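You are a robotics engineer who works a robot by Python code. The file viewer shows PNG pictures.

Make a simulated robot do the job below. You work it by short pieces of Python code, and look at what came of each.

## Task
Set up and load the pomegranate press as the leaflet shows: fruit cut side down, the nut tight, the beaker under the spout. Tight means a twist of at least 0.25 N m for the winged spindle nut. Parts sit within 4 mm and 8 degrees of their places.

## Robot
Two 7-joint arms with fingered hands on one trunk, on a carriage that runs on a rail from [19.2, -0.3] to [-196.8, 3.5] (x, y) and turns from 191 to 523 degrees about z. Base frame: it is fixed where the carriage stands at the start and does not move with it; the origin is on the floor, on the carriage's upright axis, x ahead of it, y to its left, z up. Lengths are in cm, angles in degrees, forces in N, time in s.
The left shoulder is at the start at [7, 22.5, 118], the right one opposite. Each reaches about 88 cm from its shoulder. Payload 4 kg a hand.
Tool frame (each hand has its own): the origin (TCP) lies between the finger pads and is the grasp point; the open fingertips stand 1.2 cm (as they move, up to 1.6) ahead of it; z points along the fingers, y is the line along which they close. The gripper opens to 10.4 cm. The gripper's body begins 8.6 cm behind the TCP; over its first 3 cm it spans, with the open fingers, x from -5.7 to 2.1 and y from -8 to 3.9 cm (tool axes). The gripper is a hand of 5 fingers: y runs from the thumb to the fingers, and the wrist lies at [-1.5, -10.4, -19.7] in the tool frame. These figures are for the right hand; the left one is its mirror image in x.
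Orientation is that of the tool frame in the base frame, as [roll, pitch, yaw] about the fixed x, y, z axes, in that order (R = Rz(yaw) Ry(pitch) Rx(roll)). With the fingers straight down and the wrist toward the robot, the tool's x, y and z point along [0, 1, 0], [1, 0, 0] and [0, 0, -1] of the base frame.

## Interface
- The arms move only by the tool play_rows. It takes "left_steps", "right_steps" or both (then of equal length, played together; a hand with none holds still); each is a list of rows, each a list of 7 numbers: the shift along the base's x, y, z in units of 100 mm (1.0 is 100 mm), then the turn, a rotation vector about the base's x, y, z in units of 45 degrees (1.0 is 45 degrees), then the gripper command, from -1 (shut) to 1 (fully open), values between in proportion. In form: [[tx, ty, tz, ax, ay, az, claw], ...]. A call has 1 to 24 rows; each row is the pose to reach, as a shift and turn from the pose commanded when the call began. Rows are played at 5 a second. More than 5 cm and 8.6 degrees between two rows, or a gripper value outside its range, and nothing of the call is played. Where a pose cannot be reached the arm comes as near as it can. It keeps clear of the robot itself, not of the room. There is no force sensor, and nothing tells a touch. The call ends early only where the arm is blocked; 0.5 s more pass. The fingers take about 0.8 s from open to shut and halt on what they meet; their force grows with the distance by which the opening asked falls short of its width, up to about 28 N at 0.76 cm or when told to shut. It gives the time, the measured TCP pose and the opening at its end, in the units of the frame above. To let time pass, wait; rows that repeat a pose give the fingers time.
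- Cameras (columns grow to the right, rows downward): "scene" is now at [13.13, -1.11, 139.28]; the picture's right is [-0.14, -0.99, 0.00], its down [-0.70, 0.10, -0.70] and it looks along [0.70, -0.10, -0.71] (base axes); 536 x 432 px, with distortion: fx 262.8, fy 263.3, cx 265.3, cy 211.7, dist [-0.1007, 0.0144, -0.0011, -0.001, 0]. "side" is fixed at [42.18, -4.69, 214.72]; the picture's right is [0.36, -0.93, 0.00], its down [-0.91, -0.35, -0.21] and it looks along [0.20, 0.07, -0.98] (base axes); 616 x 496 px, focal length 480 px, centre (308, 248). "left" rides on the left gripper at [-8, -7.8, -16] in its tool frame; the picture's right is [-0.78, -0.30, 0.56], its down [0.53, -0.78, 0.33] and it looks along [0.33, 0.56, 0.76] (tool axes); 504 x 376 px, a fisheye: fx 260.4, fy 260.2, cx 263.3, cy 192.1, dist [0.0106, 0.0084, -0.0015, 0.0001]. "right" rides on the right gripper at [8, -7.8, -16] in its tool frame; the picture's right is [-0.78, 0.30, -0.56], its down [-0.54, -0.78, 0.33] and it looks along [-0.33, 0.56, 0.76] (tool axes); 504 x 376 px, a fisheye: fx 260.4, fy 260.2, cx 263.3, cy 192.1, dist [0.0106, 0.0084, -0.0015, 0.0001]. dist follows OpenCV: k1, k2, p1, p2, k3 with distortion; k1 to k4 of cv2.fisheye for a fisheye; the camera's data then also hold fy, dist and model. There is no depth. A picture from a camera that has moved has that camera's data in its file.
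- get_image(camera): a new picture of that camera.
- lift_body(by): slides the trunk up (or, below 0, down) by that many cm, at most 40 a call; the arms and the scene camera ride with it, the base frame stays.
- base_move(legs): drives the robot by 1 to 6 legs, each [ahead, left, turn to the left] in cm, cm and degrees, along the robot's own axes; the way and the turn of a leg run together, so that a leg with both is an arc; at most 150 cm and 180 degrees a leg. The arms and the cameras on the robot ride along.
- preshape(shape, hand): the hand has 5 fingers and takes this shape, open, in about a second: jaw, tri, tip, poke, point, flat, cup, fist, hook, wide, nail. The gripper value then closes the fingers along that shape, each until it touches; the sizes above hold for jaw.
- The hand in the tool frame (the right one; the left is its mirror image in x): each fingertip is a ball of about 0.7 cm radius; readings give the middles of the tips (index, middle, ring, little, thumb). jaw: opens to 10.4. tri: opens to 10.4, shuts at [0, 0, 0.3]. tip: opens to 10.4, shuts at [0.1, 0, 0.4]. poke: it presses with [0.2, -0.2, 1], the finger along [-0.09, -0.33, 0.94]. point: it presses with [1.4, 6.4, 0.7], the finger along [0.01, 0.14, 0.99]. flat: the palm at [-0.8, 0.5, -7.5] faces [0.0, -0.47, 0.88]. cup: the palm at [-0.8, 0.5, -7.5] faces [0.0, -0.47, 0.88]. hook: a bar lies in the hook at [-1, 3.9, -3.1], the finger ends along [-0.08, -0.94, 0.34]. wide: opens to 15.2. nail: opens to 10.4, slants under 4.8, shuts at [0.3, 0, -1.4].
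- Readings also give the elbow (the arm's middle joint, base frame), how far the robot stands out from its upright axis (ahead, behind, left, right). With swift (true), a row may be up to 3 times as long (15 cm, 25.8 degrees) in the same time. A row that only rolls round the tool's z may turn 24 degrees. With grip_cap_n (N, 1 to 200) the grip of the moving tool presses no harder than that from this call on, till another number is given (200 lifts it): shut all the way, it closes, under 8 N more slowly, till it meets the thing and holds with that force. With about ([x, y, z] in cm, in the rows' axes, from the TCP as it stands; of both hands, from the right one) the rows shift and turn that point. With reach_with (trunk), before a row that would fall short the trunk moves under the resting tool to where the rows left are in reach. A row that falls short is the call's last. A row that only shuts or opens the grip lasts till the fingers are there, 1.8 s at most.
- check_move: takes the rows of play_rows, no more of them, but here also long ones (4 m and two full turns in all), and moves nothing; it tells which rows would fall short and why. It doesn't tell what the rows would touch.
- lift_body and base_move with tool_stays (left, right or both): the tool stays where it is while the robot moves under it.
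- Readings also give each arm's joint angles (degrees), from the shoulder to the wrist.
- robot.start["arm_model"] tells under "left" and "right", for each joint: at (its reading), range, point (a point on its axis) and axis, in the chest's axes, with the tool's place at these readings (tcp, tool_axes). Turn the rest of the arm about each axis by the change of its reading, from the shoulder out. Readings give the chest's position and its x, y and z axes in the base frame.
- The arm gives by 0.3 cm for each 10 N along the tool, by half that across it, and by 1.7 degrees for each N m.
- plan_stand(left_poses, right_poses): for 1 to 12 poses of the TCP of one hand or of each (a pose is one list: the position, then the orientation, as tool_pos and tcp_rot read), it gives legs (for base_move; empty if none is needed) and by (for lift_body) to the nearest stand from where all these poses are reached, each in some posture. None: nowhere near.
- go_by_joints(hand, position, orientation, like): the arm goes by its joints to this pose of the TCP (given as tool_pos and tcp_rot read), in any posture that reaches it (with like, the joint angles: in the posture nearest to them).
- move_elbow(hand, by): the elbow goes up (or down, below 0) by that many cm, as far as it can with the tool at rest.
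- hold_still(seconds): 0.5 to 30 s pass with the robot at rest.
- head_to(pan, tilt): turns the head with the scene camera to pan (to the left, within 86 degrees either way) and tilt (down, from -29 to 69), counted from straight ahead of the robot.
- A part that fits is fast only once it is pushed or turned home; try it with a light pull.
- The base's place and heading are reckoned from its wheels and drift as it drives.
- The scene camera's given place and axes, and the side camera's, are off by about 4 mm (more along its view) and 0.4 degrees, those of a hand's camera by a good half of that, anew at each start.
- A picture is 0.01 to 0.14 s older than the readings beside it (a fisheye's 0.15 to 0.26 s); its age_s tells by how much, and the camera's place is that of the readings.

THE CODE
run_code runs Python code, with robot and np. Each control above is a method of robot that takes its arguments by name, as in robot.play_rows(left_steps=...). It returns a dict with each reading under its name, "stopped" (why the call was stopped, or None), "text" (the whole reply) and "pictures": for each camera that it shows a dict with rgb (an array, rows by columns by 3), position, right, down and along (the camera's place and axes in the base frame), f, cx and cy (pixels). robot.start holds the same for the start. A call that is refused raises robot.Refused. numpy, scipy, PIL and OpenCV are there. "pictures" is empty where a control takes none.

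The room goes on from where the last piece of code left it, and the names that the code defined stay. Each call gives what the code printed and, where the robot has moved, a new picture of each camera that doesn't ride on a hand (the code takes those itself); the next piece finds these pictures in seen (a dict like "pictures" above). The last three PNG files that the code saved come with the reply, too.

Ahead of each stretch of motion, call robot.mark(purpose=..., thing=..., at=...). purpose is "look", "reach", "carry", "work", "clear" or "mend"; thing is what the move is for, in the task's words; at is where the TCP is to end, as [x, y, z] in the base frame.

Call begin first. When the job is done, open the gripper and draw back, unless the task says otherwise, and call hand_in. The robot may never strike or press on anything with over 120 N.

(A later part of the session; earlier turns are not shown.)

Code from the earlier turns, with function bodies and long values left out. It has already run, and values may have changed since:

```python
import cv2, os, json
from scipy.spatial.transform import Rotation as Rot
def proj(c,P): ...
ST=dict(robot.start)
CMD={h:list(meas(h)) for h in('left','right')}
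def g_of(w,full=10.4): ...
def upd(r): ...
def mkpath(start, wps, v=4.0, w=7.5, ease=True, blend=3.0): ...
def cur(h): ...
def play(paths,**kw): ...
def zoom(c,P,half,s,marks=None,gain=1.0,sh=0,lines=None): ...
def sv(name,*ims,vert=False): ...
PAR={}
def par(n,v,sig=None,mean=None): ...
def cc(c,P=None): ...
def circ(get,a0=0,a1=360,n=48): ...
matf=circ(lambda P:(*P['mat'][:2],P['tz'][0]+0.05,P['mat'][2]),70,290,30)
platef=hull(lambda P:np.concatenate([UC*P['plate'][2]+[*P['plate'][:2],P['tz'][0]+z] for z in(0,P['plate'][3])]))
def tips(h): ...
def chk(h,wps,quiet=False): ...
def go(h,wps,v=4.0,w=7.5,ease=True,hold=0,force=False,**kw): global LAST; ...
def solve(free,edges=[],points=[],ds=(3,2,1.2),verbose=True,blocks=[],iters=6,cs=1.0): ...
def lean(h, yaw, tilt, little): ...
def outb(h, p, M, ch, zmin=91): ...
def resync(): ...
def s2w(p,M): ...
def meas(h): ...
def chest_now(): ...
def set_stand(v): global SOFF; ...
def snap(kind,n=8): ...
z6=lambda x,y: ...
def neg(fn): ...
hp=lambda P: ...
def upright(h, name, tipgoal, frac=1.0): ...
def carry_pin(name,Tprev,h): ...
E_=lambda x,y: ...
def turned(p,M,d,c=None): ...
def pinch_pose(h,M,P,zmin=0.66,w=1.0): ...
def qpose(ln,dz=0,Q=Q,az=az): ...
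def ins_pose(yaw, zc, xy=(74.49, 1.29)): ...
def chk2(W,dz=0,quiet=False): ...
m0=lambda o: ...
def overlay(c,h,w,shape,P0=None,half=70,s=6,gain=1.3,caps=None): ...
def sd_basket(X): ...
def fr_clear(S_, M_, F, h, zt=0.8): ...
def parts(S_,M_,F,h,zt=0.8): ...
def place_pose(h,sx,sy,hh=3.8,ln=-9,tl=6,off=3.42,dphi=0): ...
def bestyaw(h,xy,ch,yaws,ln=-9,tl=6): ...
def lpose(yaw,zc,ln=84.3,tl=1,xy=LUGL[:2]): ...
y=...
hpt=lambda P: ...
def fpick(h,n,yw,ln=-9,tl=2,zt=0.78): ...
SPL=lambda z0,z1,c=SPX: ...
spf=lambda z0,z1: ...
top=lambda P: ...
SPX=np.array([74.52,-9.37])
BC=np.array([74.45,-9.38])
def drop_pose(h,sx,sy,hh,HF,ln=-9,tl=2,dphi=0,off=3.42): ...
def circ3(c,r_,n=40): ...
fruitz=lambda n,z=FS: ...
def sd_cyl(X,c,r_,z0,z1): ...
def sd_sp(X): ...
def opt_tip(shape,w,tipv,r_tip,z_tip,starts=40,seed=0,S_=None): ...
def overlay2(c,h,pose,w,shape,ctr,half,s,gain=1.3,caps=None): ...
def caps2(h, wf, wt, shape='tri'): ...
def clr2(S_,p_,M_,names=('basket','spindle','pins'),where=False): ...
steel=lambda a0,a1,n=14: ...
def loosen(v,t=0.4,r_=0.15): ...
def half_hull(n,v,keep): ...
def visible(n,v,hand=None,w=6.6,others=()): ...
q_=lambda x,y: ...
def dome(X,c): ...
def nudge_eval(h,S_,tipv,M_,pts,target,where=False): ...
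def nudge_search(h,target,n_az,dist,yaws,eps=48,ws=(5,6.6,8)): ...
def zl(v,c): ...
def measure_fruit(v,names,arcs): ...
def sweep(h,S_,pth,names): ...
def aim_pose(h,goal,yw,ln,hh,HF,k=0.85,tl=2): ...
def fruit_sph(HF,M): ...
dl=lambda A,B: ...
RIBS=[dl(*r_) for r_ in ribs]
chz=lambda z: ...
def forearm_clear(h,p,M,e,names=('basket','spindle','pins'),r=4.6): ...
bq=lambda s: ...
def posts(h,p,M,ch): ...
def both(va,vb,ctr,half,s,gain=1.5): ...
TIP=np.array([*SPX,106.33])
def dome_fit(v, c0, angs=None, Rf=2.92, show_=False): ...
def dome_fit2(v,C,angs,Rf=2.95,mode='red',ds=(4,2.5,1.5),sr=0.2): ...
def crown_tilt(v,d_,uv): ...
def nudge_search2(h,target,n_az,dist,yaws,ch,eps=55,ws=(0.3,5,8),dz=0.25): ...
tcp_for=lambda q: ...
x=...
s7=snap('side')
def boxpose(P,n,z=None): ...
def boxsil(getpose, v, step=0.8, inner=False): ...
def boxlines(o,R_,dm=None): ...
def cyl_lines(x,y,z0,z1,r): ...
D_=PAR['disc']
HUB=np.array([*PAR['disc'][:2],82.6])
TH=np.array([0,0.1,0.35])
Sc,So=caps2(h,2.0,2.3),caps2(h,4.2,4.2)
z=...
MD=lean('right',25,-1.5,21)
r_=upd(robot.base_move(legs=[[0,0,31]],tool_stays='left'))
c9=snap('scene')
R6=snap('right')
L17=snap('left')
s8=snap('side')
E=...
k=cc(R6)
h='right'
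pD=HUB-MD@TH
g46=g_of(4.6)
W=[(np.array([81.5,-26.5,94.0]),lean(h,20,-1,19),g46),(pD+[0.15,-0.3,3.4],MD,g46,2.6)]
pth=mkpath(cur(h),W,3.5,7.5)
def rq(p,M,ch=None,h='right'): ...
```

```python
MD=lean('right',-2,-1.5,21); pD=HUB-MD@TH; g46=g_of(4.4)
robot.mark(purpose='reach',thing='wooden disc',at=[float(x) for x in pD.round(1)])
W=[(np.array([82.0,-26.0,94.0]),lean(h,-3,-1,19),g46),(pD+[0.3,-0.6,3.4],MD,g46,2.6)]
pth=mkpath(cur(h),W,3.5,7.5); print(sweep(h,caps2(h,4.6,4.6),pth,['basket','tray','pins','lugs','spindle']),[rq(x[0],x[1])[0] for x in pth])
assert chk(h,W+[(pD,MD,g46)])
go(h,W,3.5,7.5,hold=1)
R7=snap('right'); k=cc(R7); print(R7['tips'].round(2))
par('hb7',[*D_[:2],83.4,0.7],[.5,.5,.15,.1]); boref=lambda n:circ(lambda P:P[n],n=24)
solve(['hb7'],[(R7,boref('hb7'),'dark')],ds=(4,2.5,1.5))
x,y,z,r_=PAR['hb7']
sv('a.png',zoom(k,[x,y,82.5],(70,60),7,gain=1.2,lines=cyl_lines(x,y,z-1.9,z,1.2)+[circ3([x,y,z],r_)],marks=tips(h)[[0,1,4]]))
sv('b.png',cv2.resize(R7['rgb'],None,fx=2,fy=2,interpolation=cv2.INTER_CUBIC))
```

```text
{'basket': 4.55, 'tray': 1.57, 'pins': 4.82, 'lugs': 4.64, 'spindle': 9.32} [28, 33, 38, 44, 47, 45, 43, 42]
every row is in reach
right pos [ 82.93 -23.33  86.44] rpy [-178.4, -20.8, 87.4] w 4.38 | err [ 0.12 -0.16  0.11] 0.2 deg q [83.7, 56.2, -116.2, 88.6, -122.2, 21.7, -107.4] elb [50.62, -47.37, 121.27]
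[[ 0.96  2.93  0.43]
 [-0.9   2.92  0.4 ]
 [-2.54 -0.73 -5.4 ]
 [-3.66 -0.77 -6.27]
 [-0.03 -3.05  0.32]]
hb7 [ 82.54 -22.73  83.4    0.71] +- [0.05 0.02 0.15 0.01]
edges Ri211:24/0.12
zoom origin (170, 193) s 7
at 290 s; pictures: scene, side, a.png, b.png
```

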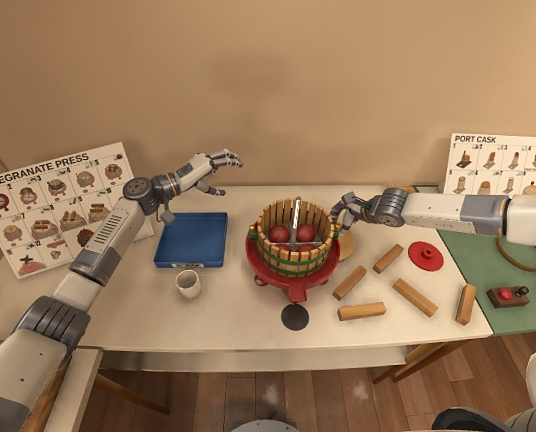

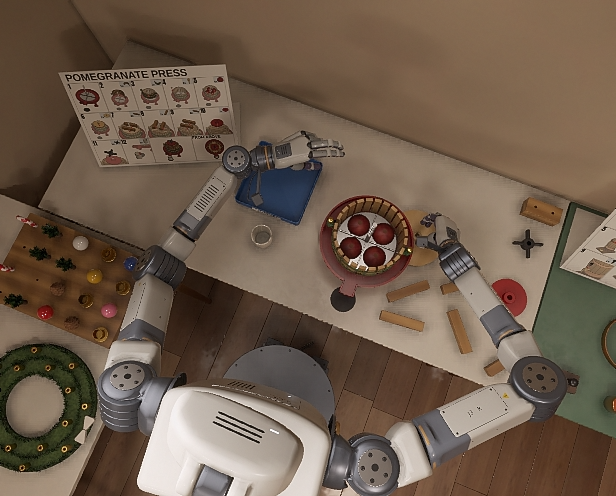

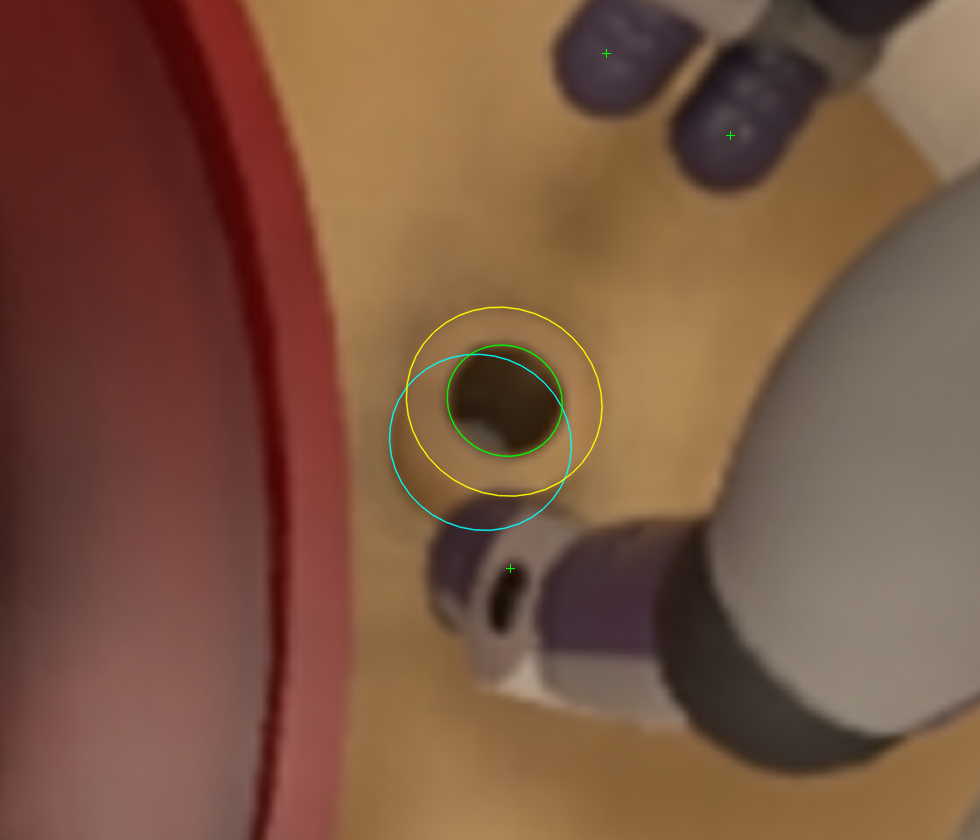

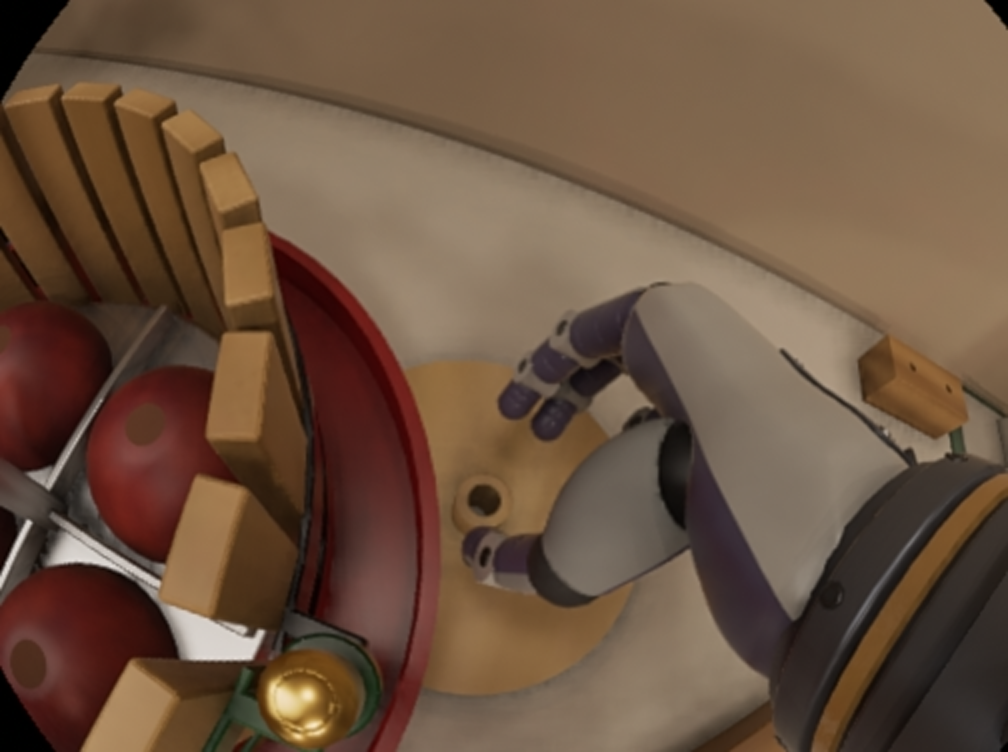

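```python
HUB=np.array([82.54,-22.73,82.7]); pD=HUB-MD@TH
go(h,[(pD+[-0.06,0.08,-0.05],MD,g_of(3.8),1.5)],hold=1)
R8=snap('right'); k=cc(R8); p,M=meas(h)
par('hb8',[82.54,-22.73,83.4,0.71],[.5,.5,.2,.005]); solve(['hb8'],[(R8,boref('hb8'),'dark')],ds=(4,2.5,1.5))
x,y,z,r_=PAR['hb8']; print((tips(h)[[0,1,4]]-[x,y,81.48]).round(2))
par('dk',[x,y,81.48,8.09],[.5,.5,.5,.02]); solve(['dk'],[(R8,circ(lambda P:P['dk'],-25,35,16),'wood'),(R8,circ(lambda P:P['dk'],160,250,24),'wood')],ds=(4,2.5,1.5))
sv('a.png',zoom(k,[x,y,82.5],(130,120),4,gain=1.2,lines=cyl_lines(x,y,z-1.9,z,1.2)+[circ3([x,y,z],r_),circ3(PAR['dk'][:3],8.09)],marks=tips(h)[[0,1,4]]))
```

```text
right pos [ 82.4  -22.79  82.9 ] rpy [-178.6, -20.6, 87.4] w 3.86 | err [ 0.01 -0.01 -0.08] 0.4 deg q [77.5, 54.6, -113.4, 86.1, -129.1, 20.1, -102.6] elb [50.72, -46.38, 119.23]
hb8 [ 82.58 -22.59  83.29   0.71] +- [0.07 0.02 0.16 0.  ]
edges Ri212:24/0.12
[[ 2.49  0.69  1.32]
 [ 2.43 -0.96  0.64]
 [-2.85  0.04  1.18]]
dk [ 82.48 -22.56  81.41   8.09] +- [0.03 0.03 0.06 0.02]
edges Ri212:10/0.10 Ri212:18/0.01
zoom origin (123, 116) s 4
at 291 s; pictures: scene, side, a.png
```

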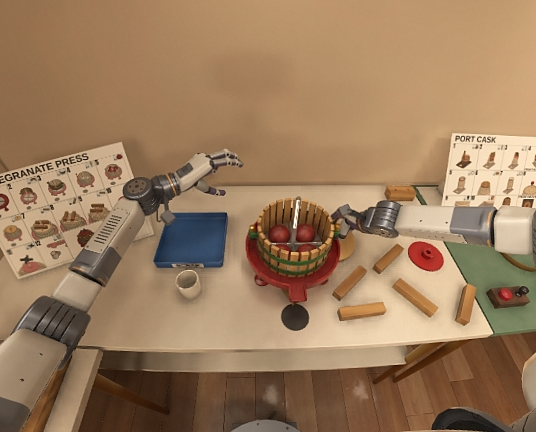

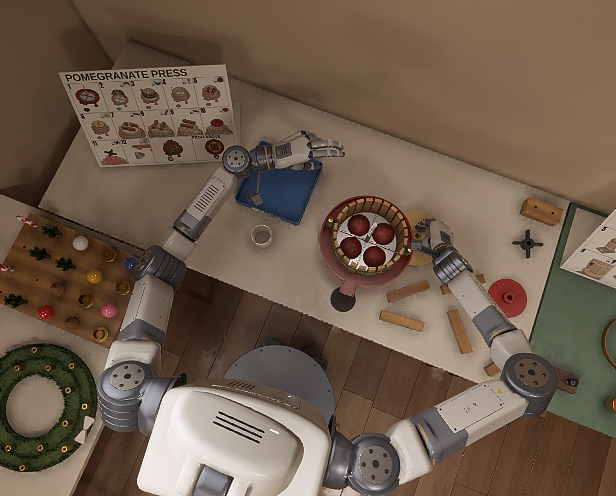

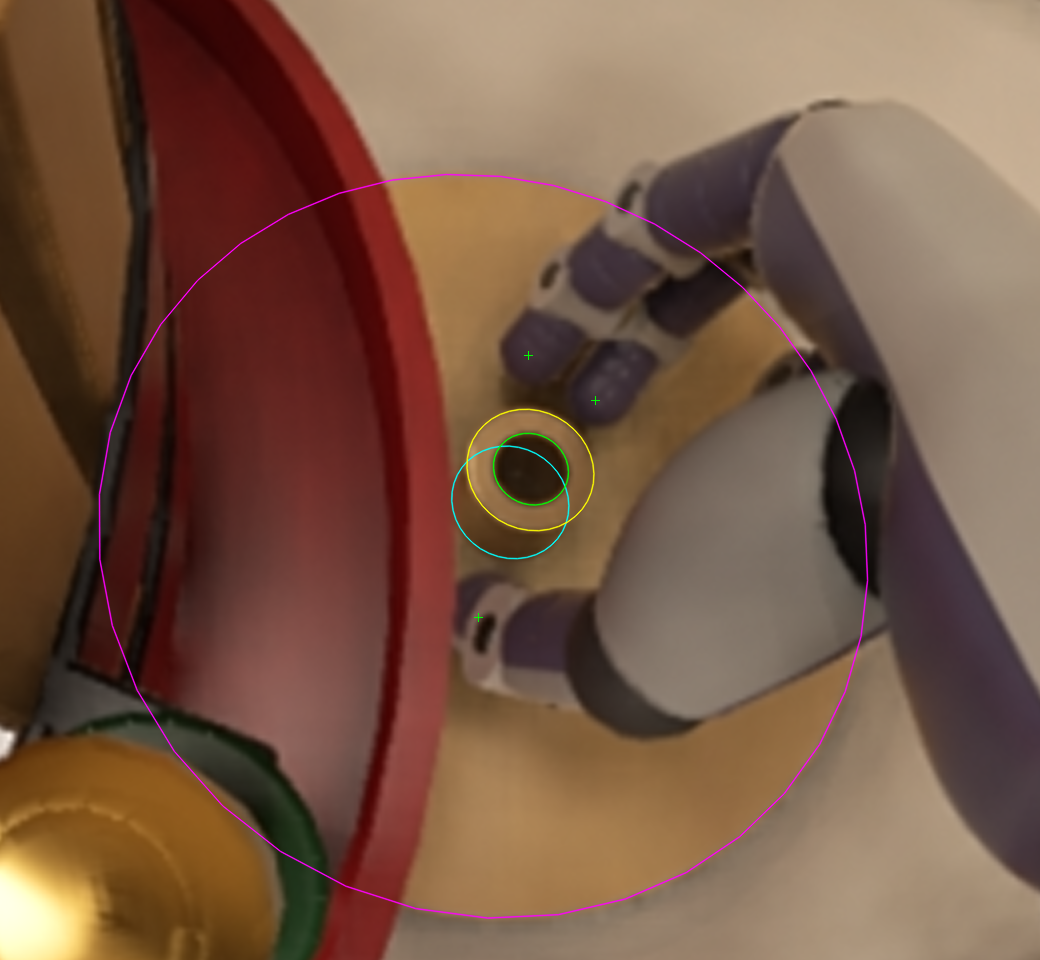

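```python
pG=CMD[h][0]+[0.08,0.09,0.04]
play({h:[(pG,MD,g_of(3.3))]},grip_cap_n=12); play({h:[(pG,MD,-1)]},grip_cap_n=12)
print(np.array(ST['right_fingertips']).round(2)[[0,1,4]])
R9=snap('right')
robot.mark(purpose='carry',thing='wooden disc',at=[*map(float,SPX.round(1)),94.9])
go(h,[(pG+[0.6,-1.0,1.3],MD,-1,0.9)],hold=1)
R10=snap('right'); c10=snap('scene'); print(R10['tips'].round(2)[[0,1,4]])
def disc_model(v,n):
    p_,M_=s2w(*v['tcp'])
    def pose(P): return p_+M_@P[n][:3], M_@MD.T@Rot.from_rotvec(np.radians([P[n][3],P[n][4],0])).as_matrix()
    def ring(z,r,a0=0,a1=360,m=24):
        th=np.radians(np.linspace(a0,a1,m,endpoint=a1-a0<360)); e_=np.stack([np.cos(th),np.sin(th),0*th],1); t_=np.stack([-np.sin(th),np.cos(th),0*th],1)
        def fn(P,k_):
            o,R_=pose(P); X=(e_*r+[0,0,z])@R_.T+o; return X,X+.1*e_@R_.T,X+.1*t_@R_.T
        return fn
    return pose,ring
# disc frame: origin at the hub's top centre
par('dH',[*(MD.T@(np.array([82.56,-22.58,83.33])-meas(h)[0]+[0.6,-1.0,1.3]+[0,0,0])),0,0],[.4,.4,.3,4,4]); print(PAR['dH'])
pose,ring=disc_model(R10,'dH'); k=cc(R10)
E=[(R10,ring(0,0.71),'dark'),(R10,ring(-1.9,8.09,-25,40,16),'wood'),(R10,ring(-1.9,8.09,165,250,24),'wood')]
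solve(['dH'],E,ds=(4,2.5,1.5))
o,R_=pose(PAR); print(o,R_[:,2])
sv('a.png',zoom(k,o,(130,120),4,gain=1.2,lines=[ring(*a_)(PAR,k)[0] for a_ in((0,.71),(0,1.2),(-1.9,8.09,0,359,60))],marks=tips(h)[[0,1,4]]))
k=cc(c10); sv('b.png',zoom(k,o,(36,32),12,gain=1.1,lines=[ring(*a_)(PAR,k)[0] for a_ in((-3.24,8.09,0,359,60),(-1.9,8.09,0,359,60))]))
```

```text
right pos [ 82.47 -22.79  83.19] rpy [-178.5, -20.7, 87.4] w 2.83 | err [ 0.   -0.1   0.17] 0.3 deg q [77.7, 54.4, -113.4, 86.2, -128.8, 20.3, -102.7] elb [50.49, -46.27, 119.09]
right pos [ 82.5  -22.8   83.15] rpy [-178.5, -20.7, 87.5] w 1.72 | err [ 0.03 -0.11  0.13] 0.3 deg q [77.6, 54.4, -113.4, 86.1, -129.0, 20.3, -102.6] elb [50.85, -46.57, 119.28]
[[ 0.84  1.56  0.38]
 [-0.79  1.69  0.37]
 [ 0.03 -1.54  0.27]]
right pos [ 82.97 -23.71  84.4 ] rpy [-178.5, -20.7, 87.5] w 1.71 | err [-0.09 -0.02  0.08] 0.3 deg q [80.9, 55.3, -115.7, 86.1, -123.5, 19.6, -107.0] elb [50.72, -46.67, 120.53]
[[ 0.84  1.56  0.38]
 [-0.79  1.69  0.37]
 [ 0.03 -1.54  0.27]]
[ 0.21  0.18 -0.17  0.    0.  ]
dH [ 0.37  0.1  -0.45  2.75  2.17] +- [0.02 0.01 0.02 0.36 0.26]
edges Ri214:24/0.11 Ri214:11/0.20 Ri214:22/0.11
[ 83.09 -23.53  84.95] [ 0.04 -0.04  1.  ]
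zoom origin (128, 112) s 4
zoom origin (298, 198) s 12
at 294 s; pictures: scene, side, a.png, b.png
```

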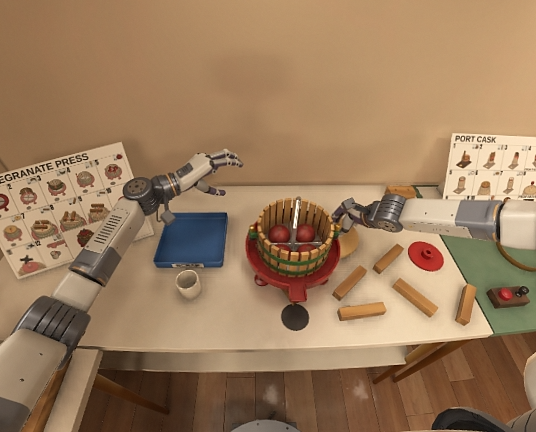

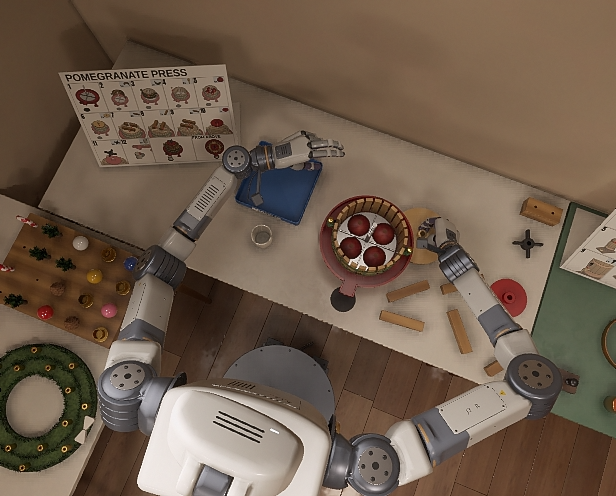

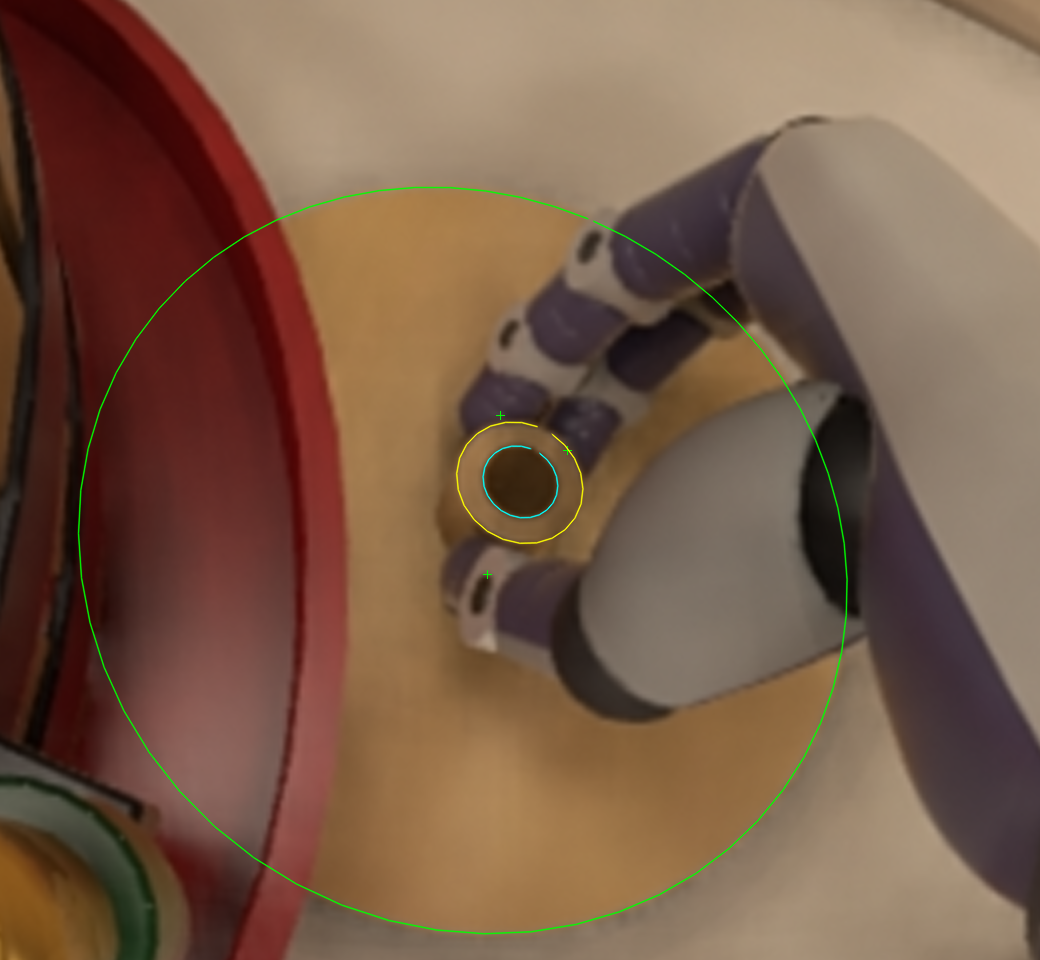

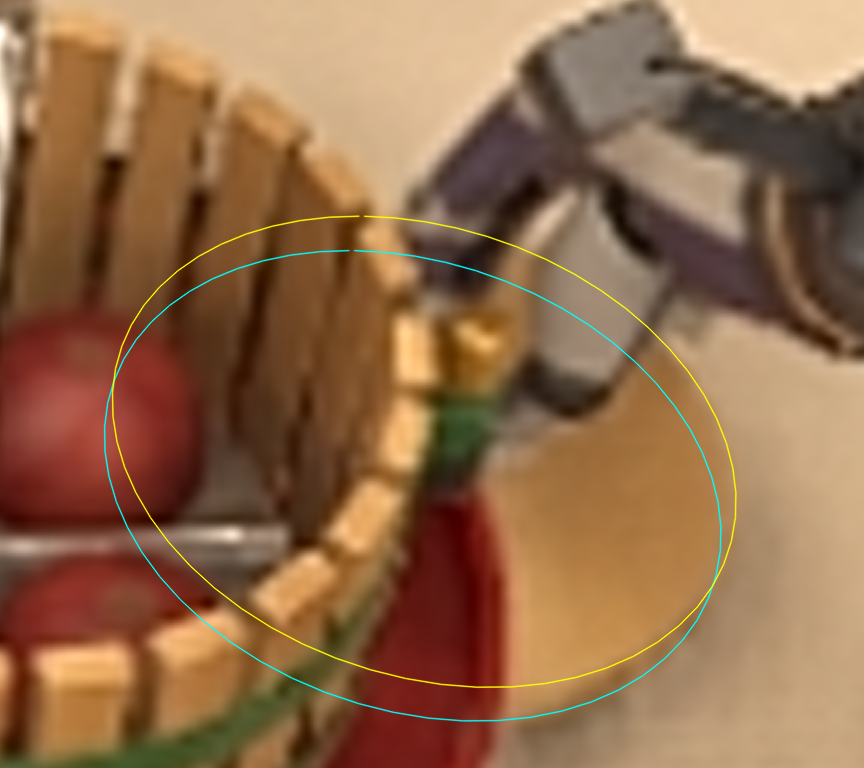

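```python
def disc_sph(dH,M):
    th=np.linspace(0,2*np.pi,48,endpoint=False); X=np.concatenate([np.stack([r_*np.cos(th),r_*np.sin(th),0*th-2.57],1) for r_ in(7.45,6,4.5,3)]); return np.c_[X@M+dH[:3],np.full(len(X),0.75)]
DSP=disc_sph(PAR['dH'],MD); dT=MD@PAR['dH'][:3]
hov=np.array([*SPX,106.33+3.24+0.9])-dT
W=[(np.array([86.2,-28.6,85.6]),MD,-1,2.2),(np.array([86.2,-28.6,92.5]),MD,-1,3.0),(np.array([84.8,-26.5,103.0]),MD,-1),(np.array([81.8,-20.8,110.9]),MD,-1),(hov+[0.6,-1.0,0.6],MD,-1,2.8),(hov,MD,-1,1.0)]
pth=mkpath(cur(h),W,3.4,7.5); print(len(pth),sweep(h,DSP,pth,['basket','tray','pins','lugs','spindle','table']),sweep(h,Sc,pth,['basket','tray','pins','spindle']),[rq(x[0],x[1])[0] for x in pth])
go(h,W,3.4,7.5,hold=1)
R11=snap('right'); L18=snap('left'); c11=snap('scene'); s9=snap('side'); print(R11['tips'].round(2)[[0,1,4]])
pose,ring=disc_model(R11,'dH'); o,R_=pose(PAR); print(o)
LN=lambda k:[ring(*a_)(PAR,k)[0] for a_ in((0,.71),(-3.24,8.09,0,359,60),(-1.9,8.09,0,359,60))]+[circ3([*SPX,106.33],0.6)]
k=cc(L18); sv('a.png',zoom(k,[*SPX,106.5],(90,80),6,gain=1.4,lines=LN(k)))
k=cc(R11); sv('b.png',zoom(k,o,(130,120),4,gain=1.2,lines=LN(k)))
sv('c.png',zoom(cc(s9),o,45,6,gain=1.2,lines=LN(k)),zoom(cc(c11),o-[0,0,3],45,6,gain=1.1,lines=LN(k)))
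```

```text
18 {'basket': 3.01, 'tray': 1.66, 'pins': 4.19, 'lugs': 4.48, 'spindle': 1.5, 'table': 1.64} {'basket': 4.95, 'tray': 3.68, 'pins': 4.93, 'spindle': 2.44} [46, 41, 34, 32, 33, 34, 36, 38, 40, 43, 43, 40, 36, 32, 29, 26, 25, 24]
right pos [ 74.27  -9.54 109.75] rpy [-178.5, -20.7, 87.5] w 1.63 | err [-0.13  0.   -0.17] 0.3 deg q [116.7, 52.5, -115.3, 119.2, -111.8, 53.1, -88.6] elb [50.35, -45.66, 133.28]
[[ 0.84  1.56  0.38]
 [-0.79  1.69  0.37]
 [ 0.09 -1.58  0.33]]
[ 74.39  -9.37 110.3 ]
zoom origin (334, -15) s 6
zoom origin (128, 112) s 4
zoom origin (332, 175) s 6
zoom origin (254, 149) s 6
at 298 s; pictures: scene, side, a.png, b.png, c.png
```

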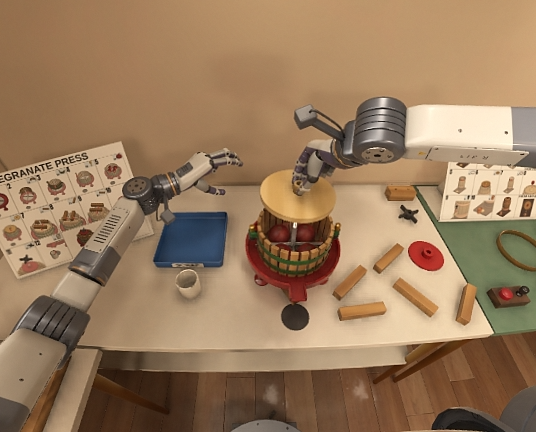

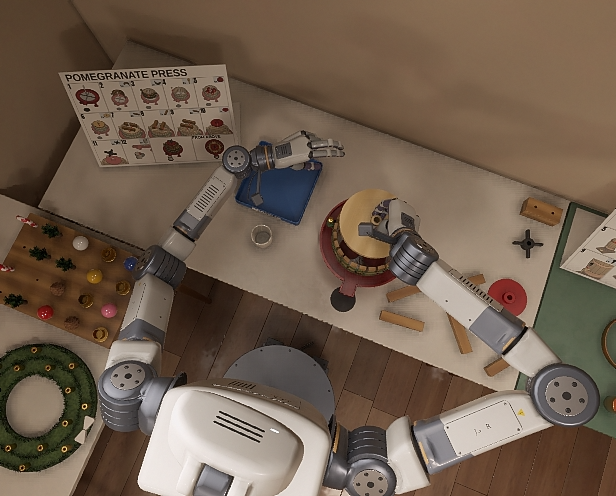

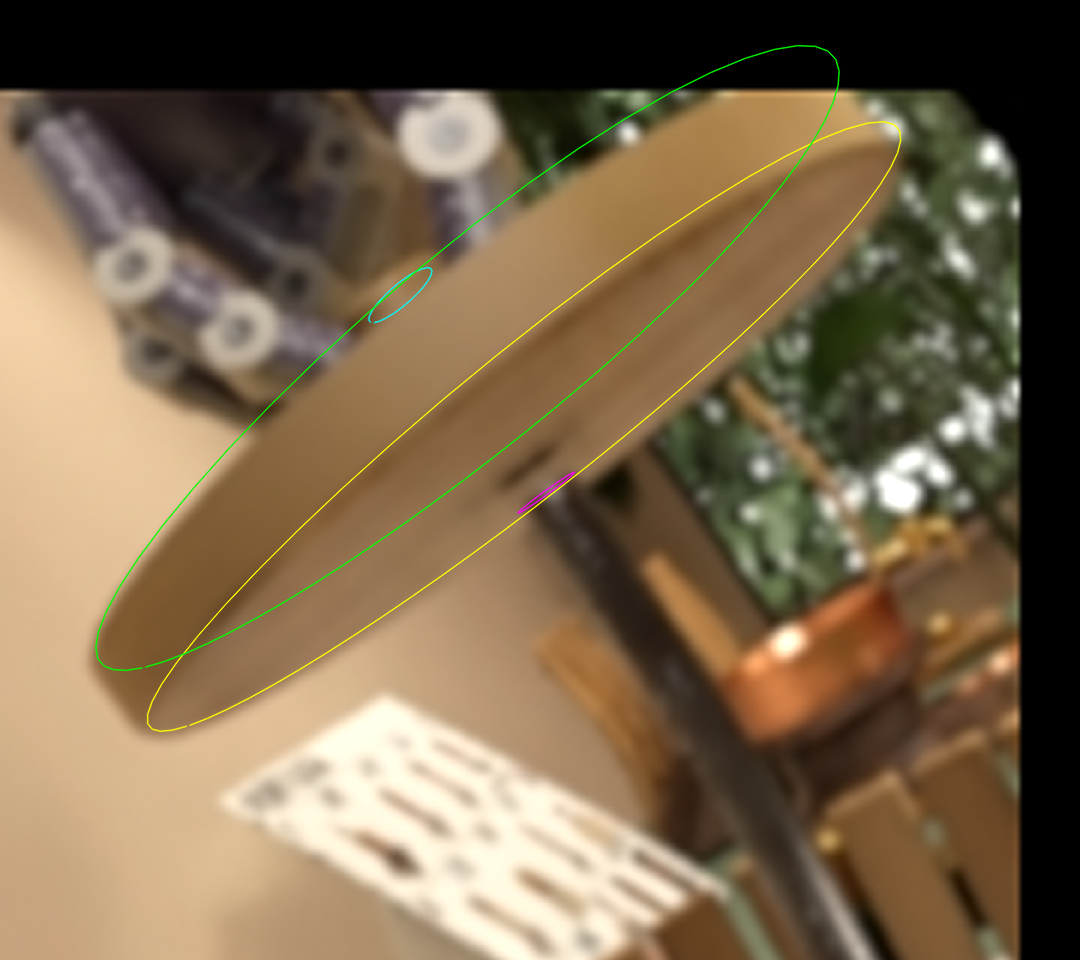

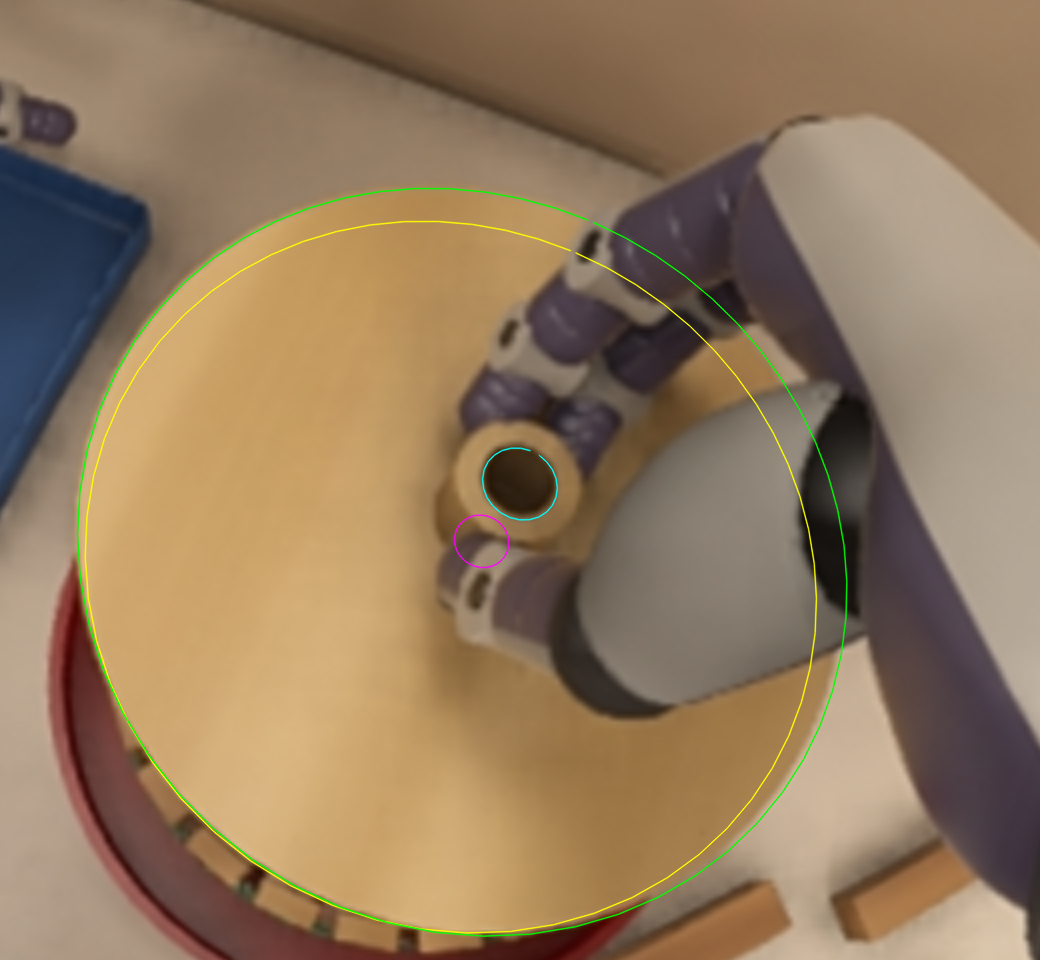

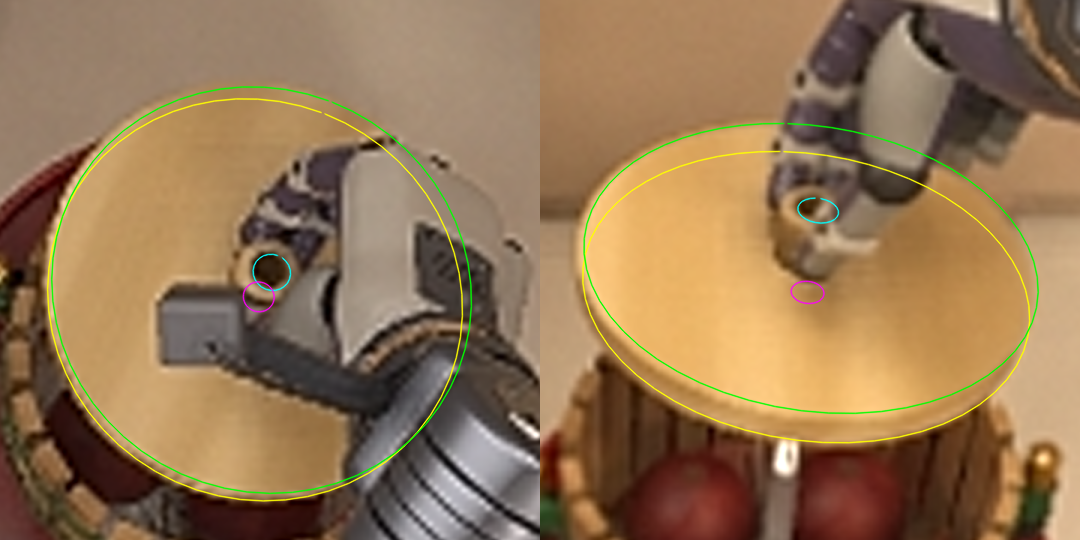

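```python
tl_=[circ3([*SPX,106.33],0.6),np.linspace([*SPX,96.6],[*SPX,106.33],12)]
ims=[zoom(cc(v),TIP,hf,int(180/hf),gain=g_,lines=l_) for l_ in(None,tl_) for v,hf,g_ in((s8,9,1.0),(c9,9,1.0),(L18,18,2.0))]
sv('a.png',np.concatenate(ims[:3],1),np.concatenate(ims[3:],1),vert=True)
sv('b.png',zoom(cc(s7),TIP,9,20,lines=None),zoom(cc(s8),TIP,9,20,lines=None),zoom(cc(L17),TIP,18,10,gain=2,lines=tl_))
print([proj(cc(v),TIP)[0].round(2) for v in(s8,c9,c11,L17,L18)])
```

```text
zoom origin (366, 215) s 20
zoom origin (289, 189) s 20
zoom origin (407, 49) s 10
zoom origin (366, 215) s 20
zoom origin (289, 189) s 20
zoom origin (407, 49) s 10
zoom origin (366, 215) s 20
zoom origin (366, 215) s 20
zoom origin (406, 49) s 10
[array([374.63, 223.98]), array([298.02, 197.83]), array([298.1 , 197.22]), array([424.48,  67.4 ]), array([424.55,  66.62])]
at 298 s; pictures: a.png, b.png
```

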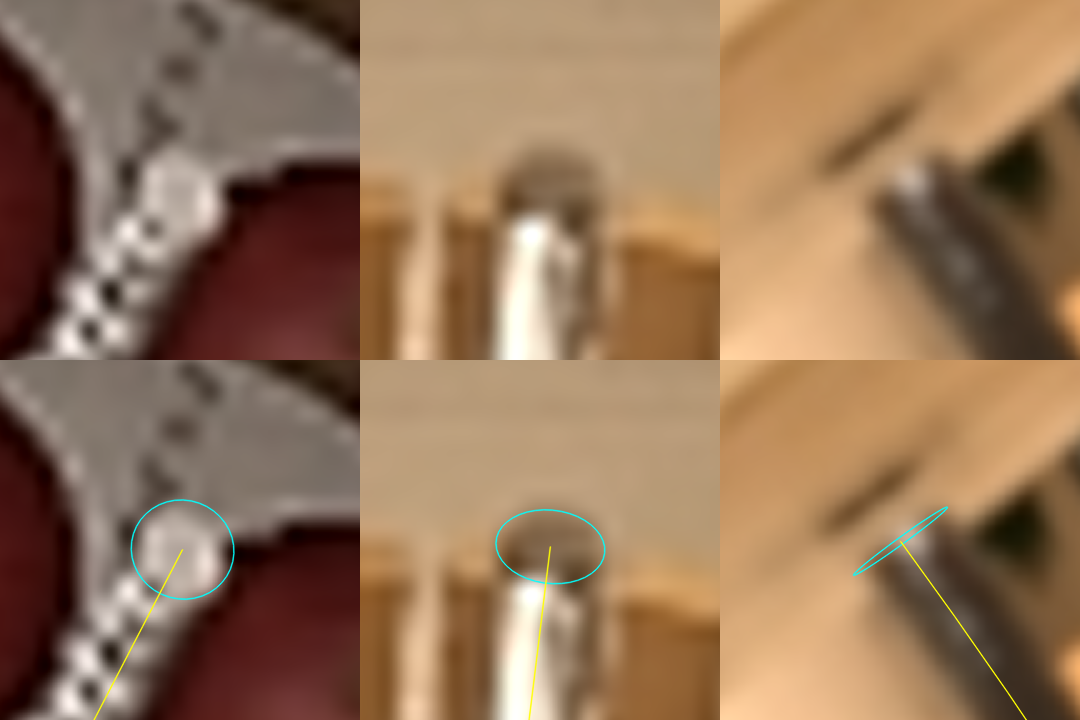

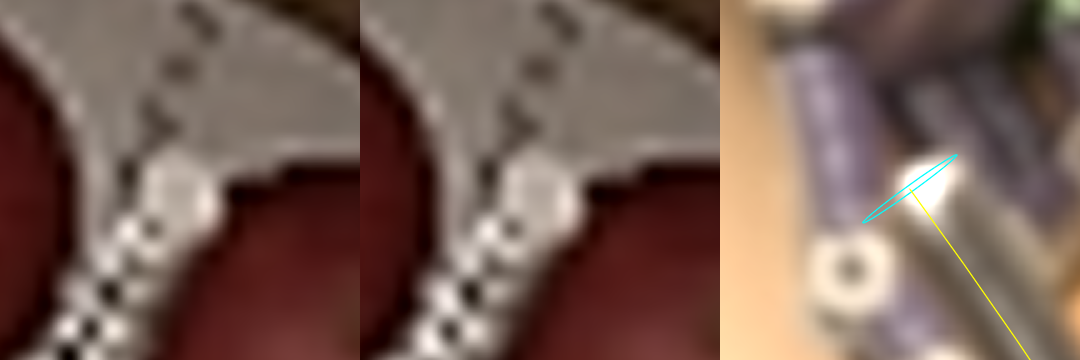

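```python
def shifted(v,d):
    w_=dict(v); w_['cx']=v['cx']+d[0]; w_['cy']=v['cy']+d[1]; return w_
def wring(n,z,r,a0=0,a1=360,m=24):
    th=np.radians(np.linspace(a0,a1,m,endpoint=a1-a0<360)); e_=np.stack([np.cos(th),np.sin(th),0*th],1); t_=np.stack([-np.sin(th),np.cos(th),0*th],1)
    def fn(P,k_):
        R_=Rot.from_rotvec(np.radians([P[n][3],P[n][4],0])).as_matrix(); zz=z(P) if callable(z) else z; rr=r(P) if callable(r) else r
        X=(e_*rr+[0,0,zz])@R_.T+P[n][:3]; return X,X+.1*e_@R_.T,X+.1*t_@R_.T
    return fn
par('dg',[8.12,1.4,3.26],[.1,.1,.15]); Rd=lambda P:P['dg'][0]; Td=lambda P:P['dg'][1]; Hd=lambda P:P['dg'][2]
def fit_disc(sv_,cv_,lv_,rv_,init):
    par('dw',init,[.6,.6,.4,4,4]); a_,b_,l_=shifted(sv_,(-0.1,0.3)),shifted(cv_,(-0.05,-0.1)),shifted(lv_,(0.4,-0.6))
    par('v_'+rv_['name'],np.zeros(6),[.25]*3+[.3]*3)
    E=[(a_,wring('dw',Td,Rd,-45,50,20),'wood'),(a_,wring('dw',0,Rd,85,175,18),'bright'),(a_,wring('dw',Hd,0.7,m=12),'dark'),
       (b_,wring('dw',Td,Rd,25,95,14),'wood'),(b_,wring('dw',Td,Rd,-85,-55,8),'wood'),(b_,wring('dw',0,Rd,110,245,26),'bright'),
       (l_,wring('dw',0,Rd,-50,-5,12),'wood'),(l_,wring('dw',0,Rd,-165,-115,12),'bright'),(l_,wring('dw',Td,Rd,20,60,10),'wood'),(l_,wring('dw',Td,Rd,115,135,5),'bright'),
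       (rv_,wring('dw',Hd,0.71),'dark'),(rv_,wring('dw',Td,Rd,5,95,24),'wood'),(rv_,wring('dw',Td,Rd,205,240,10),'wood')]
    solve(['dw','dg','v_'+rv_['name']],E,ds=(3,2,1.2)); print('offset from tip',(PAR['dw'][:3]-TIP).round(2))
    return a_,b_,l_
a_,b_,l_=fit_disc(s9,c11,L18,R11,[74.4,-9.2,107.0,1.5,2])
LN=lambda k:[wring('dw',*x_)(PAR,k)[0] for x_ in((Hd,.71),(0,Rd,0,359,60),(Td,Rd,0,359,60),(0,.71))]+[circ3([*SPX,106.33],0.6)]
k=cc(l_); sv('a.png',zoom(k,[*SPX,106.5],(80,70),6,gain=1.4,lines=LN(k)))
sv('c.png',zoom(cc(a_),o,42,7,gain=1.2,lines=LN(k)),zoom(cc(b_),o-[0,0,3],42,7,gain=1.1,lines=LN(k)))
```

```text
dw [ 74.49  -9.09 106.76   2.61   1.82] +- [0.03 0.03 0.05 0.21 0.35]
dg [8.15 1.34 3.35] +- [0.03 0.05 0.08]
edges Si219:15/0.11 Si219:18/0.30 Si219:12/0.07 Sc218:14/0.03 Sc218:8/0.03 Sc218:19/0.14 Le217:0/0.00 Le217:11/0.14 Le217:0/0.00 Le217:3/0.19 Ri216:24/0.08 Ri216:24/0.10 Ri216:9/0.18
offset from tip [-0.03  0.28  0.43]
zoom origin (344, -5) s 6
zoom origin (335, 178) s 7
zoom origin (257, 152) s 7
at 298 s; pictures: a.png, c.png
```

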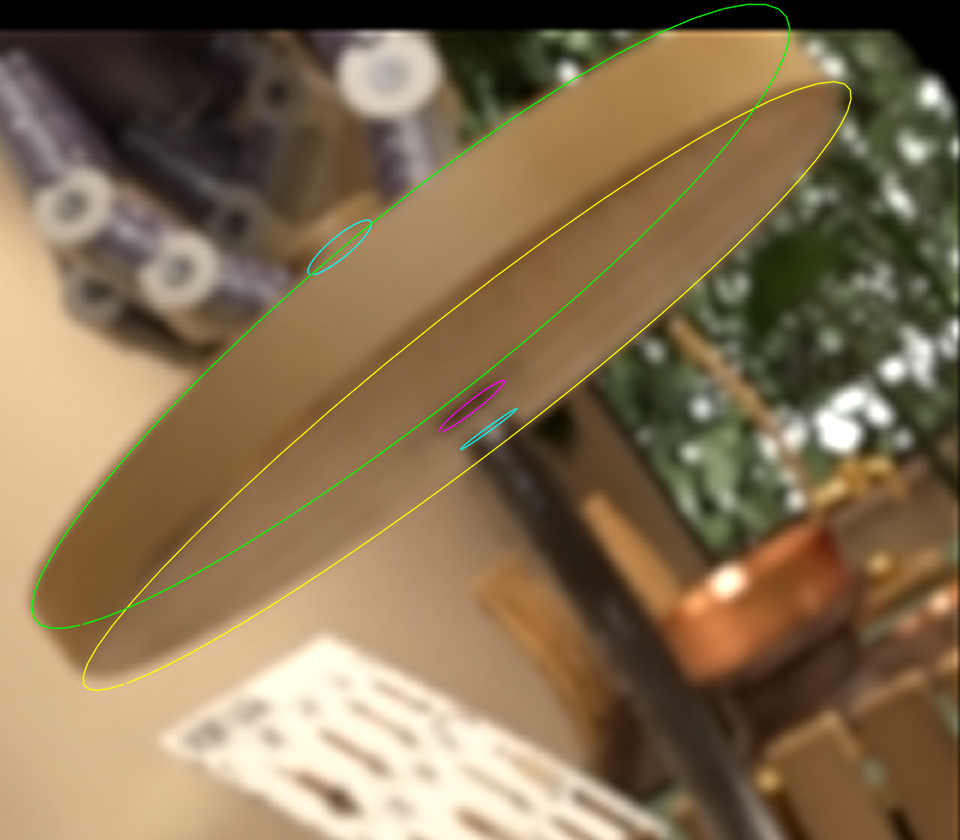

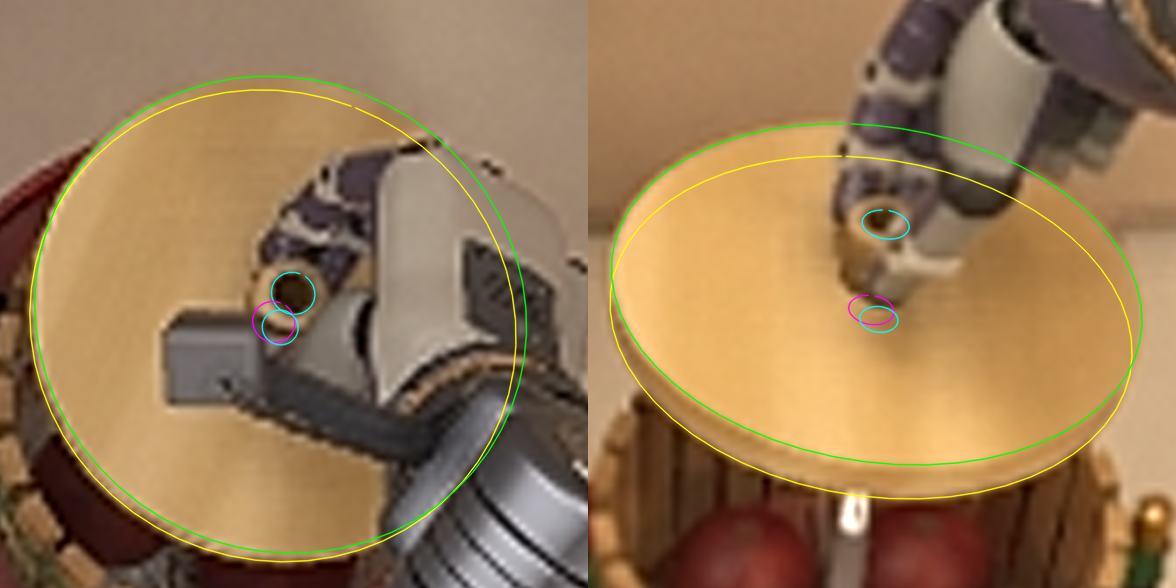

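```python
p0,M0,_=cur(h); pm,Mm=meas(h)
Rc=Rot.from_rotvec(np.radians([-2.2,-1.7,0])).as_matrix(); v_=np.array([0.0,0.0,0.0])+ (pose(PAR)[0]-pm)+Rot.from_rotvec(np.radians([2.6,1.8,0])).as_matrix()@[0,0,-3.3]
print(v_)
p1=p0+v_-Rc@v_+[0.02,-0.28,-0.1]; M1=Rc@M0; print(p1-p0)
go(h,[(p1,M1,-1,0.5)],hold=1)
R12=snap('right'); L19=snap('left'); c12=snap('scene'); s10=snap('side')
a_,b_,l_=fit_disc(s10,c12,L19,R12,[74.5,-9.37,106.7,0.3,0.2])
k=cc(l_); sv('a.png',zoom(k,[*SPX,106.5],(22,18),16,gain=2.0),zoom(k,[*SPX,106.5],(22,18),16,gain=2.0,lines=LN(k)))
```

```text
[ 0.02  0.33 -2.75]
[-0.06 -0.17 -0.09]
right pos [ 74.31  -9.51 109.67] rpy [179.7, -18.8, 88.1] w 1.63 | err [-0.03  0.21 -0.16] 0.1 deg q [117.0, 52.1, -115.6, 120.4, -114.5, 54.6, -87.3] elb [50.17, -45.6, 133.81]
dw [ 74.51  -9.31 106.53   1.2    0.68] +- [0.03 0.03 0.05 0.21 0.35]
dg [8.16 1.49 3.39] +- [0.03 0.05 0.08]
edges Si223:16/0.12 Si223:18/0.31 Si223:12/0.25 Sc222:14/0.08 Sc222:8/0.24 Sc222:20/0.20 Le221:0/0.00 Le221:10/0.50 Le221:0/0.00 Le221:4/0.27 Ri220:24/0.06 Ri220:24/0.10 Ri220:9/0.31
offset from tip [-0.01  0.06  0.2 ]
zoom origin (402, 47) s 16
zoom origin (402, 47) s 16
at 299 s; pictures: scene, side, a.png
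```

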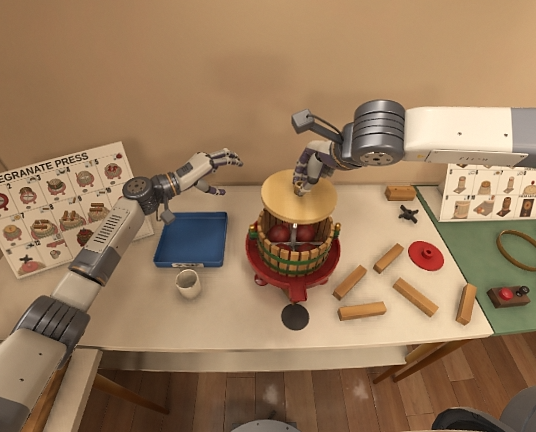

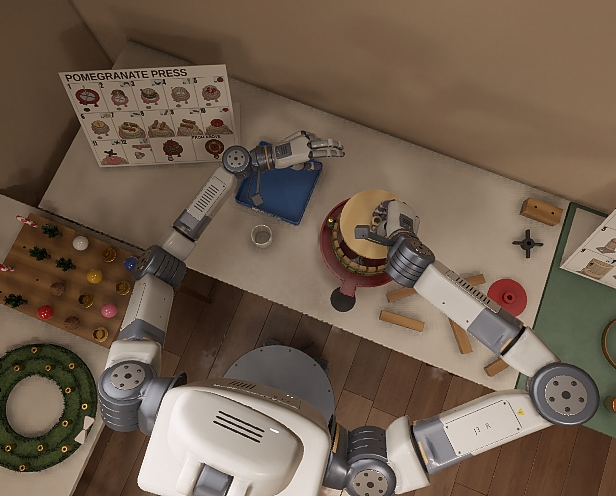

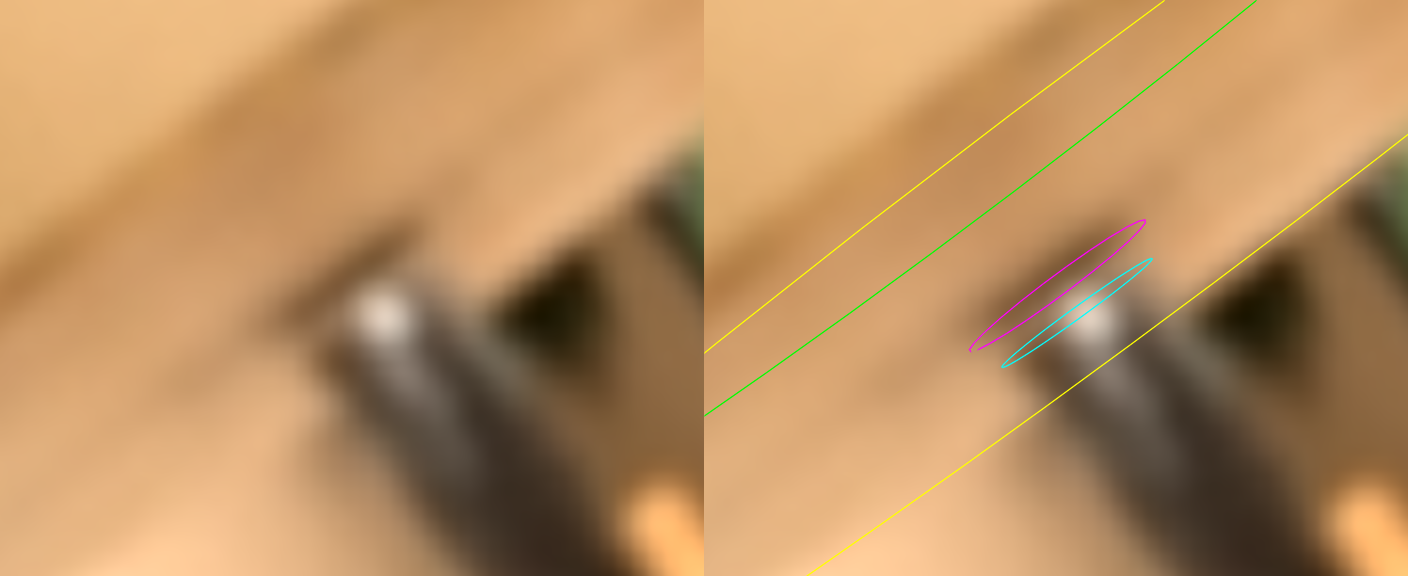

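```python
p2=p1+[0,0.03,-1.5]
go(h,[(p2,M1,-1,0.4)],hold=1)
R13=snap('right'); L20=snap('left'); c13=snap('scene'); s11=snap('side'); print(R13['tips'].round(2)[[0,1,4]])
k=cc(L20); sv('a.png',zoom(k,[*SPX,106.5],(80,70),5,gain=1.4),zoom(cc(R13),(258,232),(40,70),5,gain=1.4))
```

```text
right pos [ 74.33  -9.65 108.2 ] rpy [179.7, -18.8, 88.1] w 1.63 | err [-0.01  0.04 -0.13] 0.1 deg q [115.2, 52.2, -116.1, 120.3, -117.0, 53.7, -86.2] elb [51.02, -45.68, 133.1]
[[ 0.84  1.56  0.38]
 [-0.79  1.69  0.37]
 [ 0.08 -1.47  0.32]]
zoom origin (343, -5) s 5
zoom origin (218, 162) s 5
at 300 s; pictures: scene, side, a.png
```

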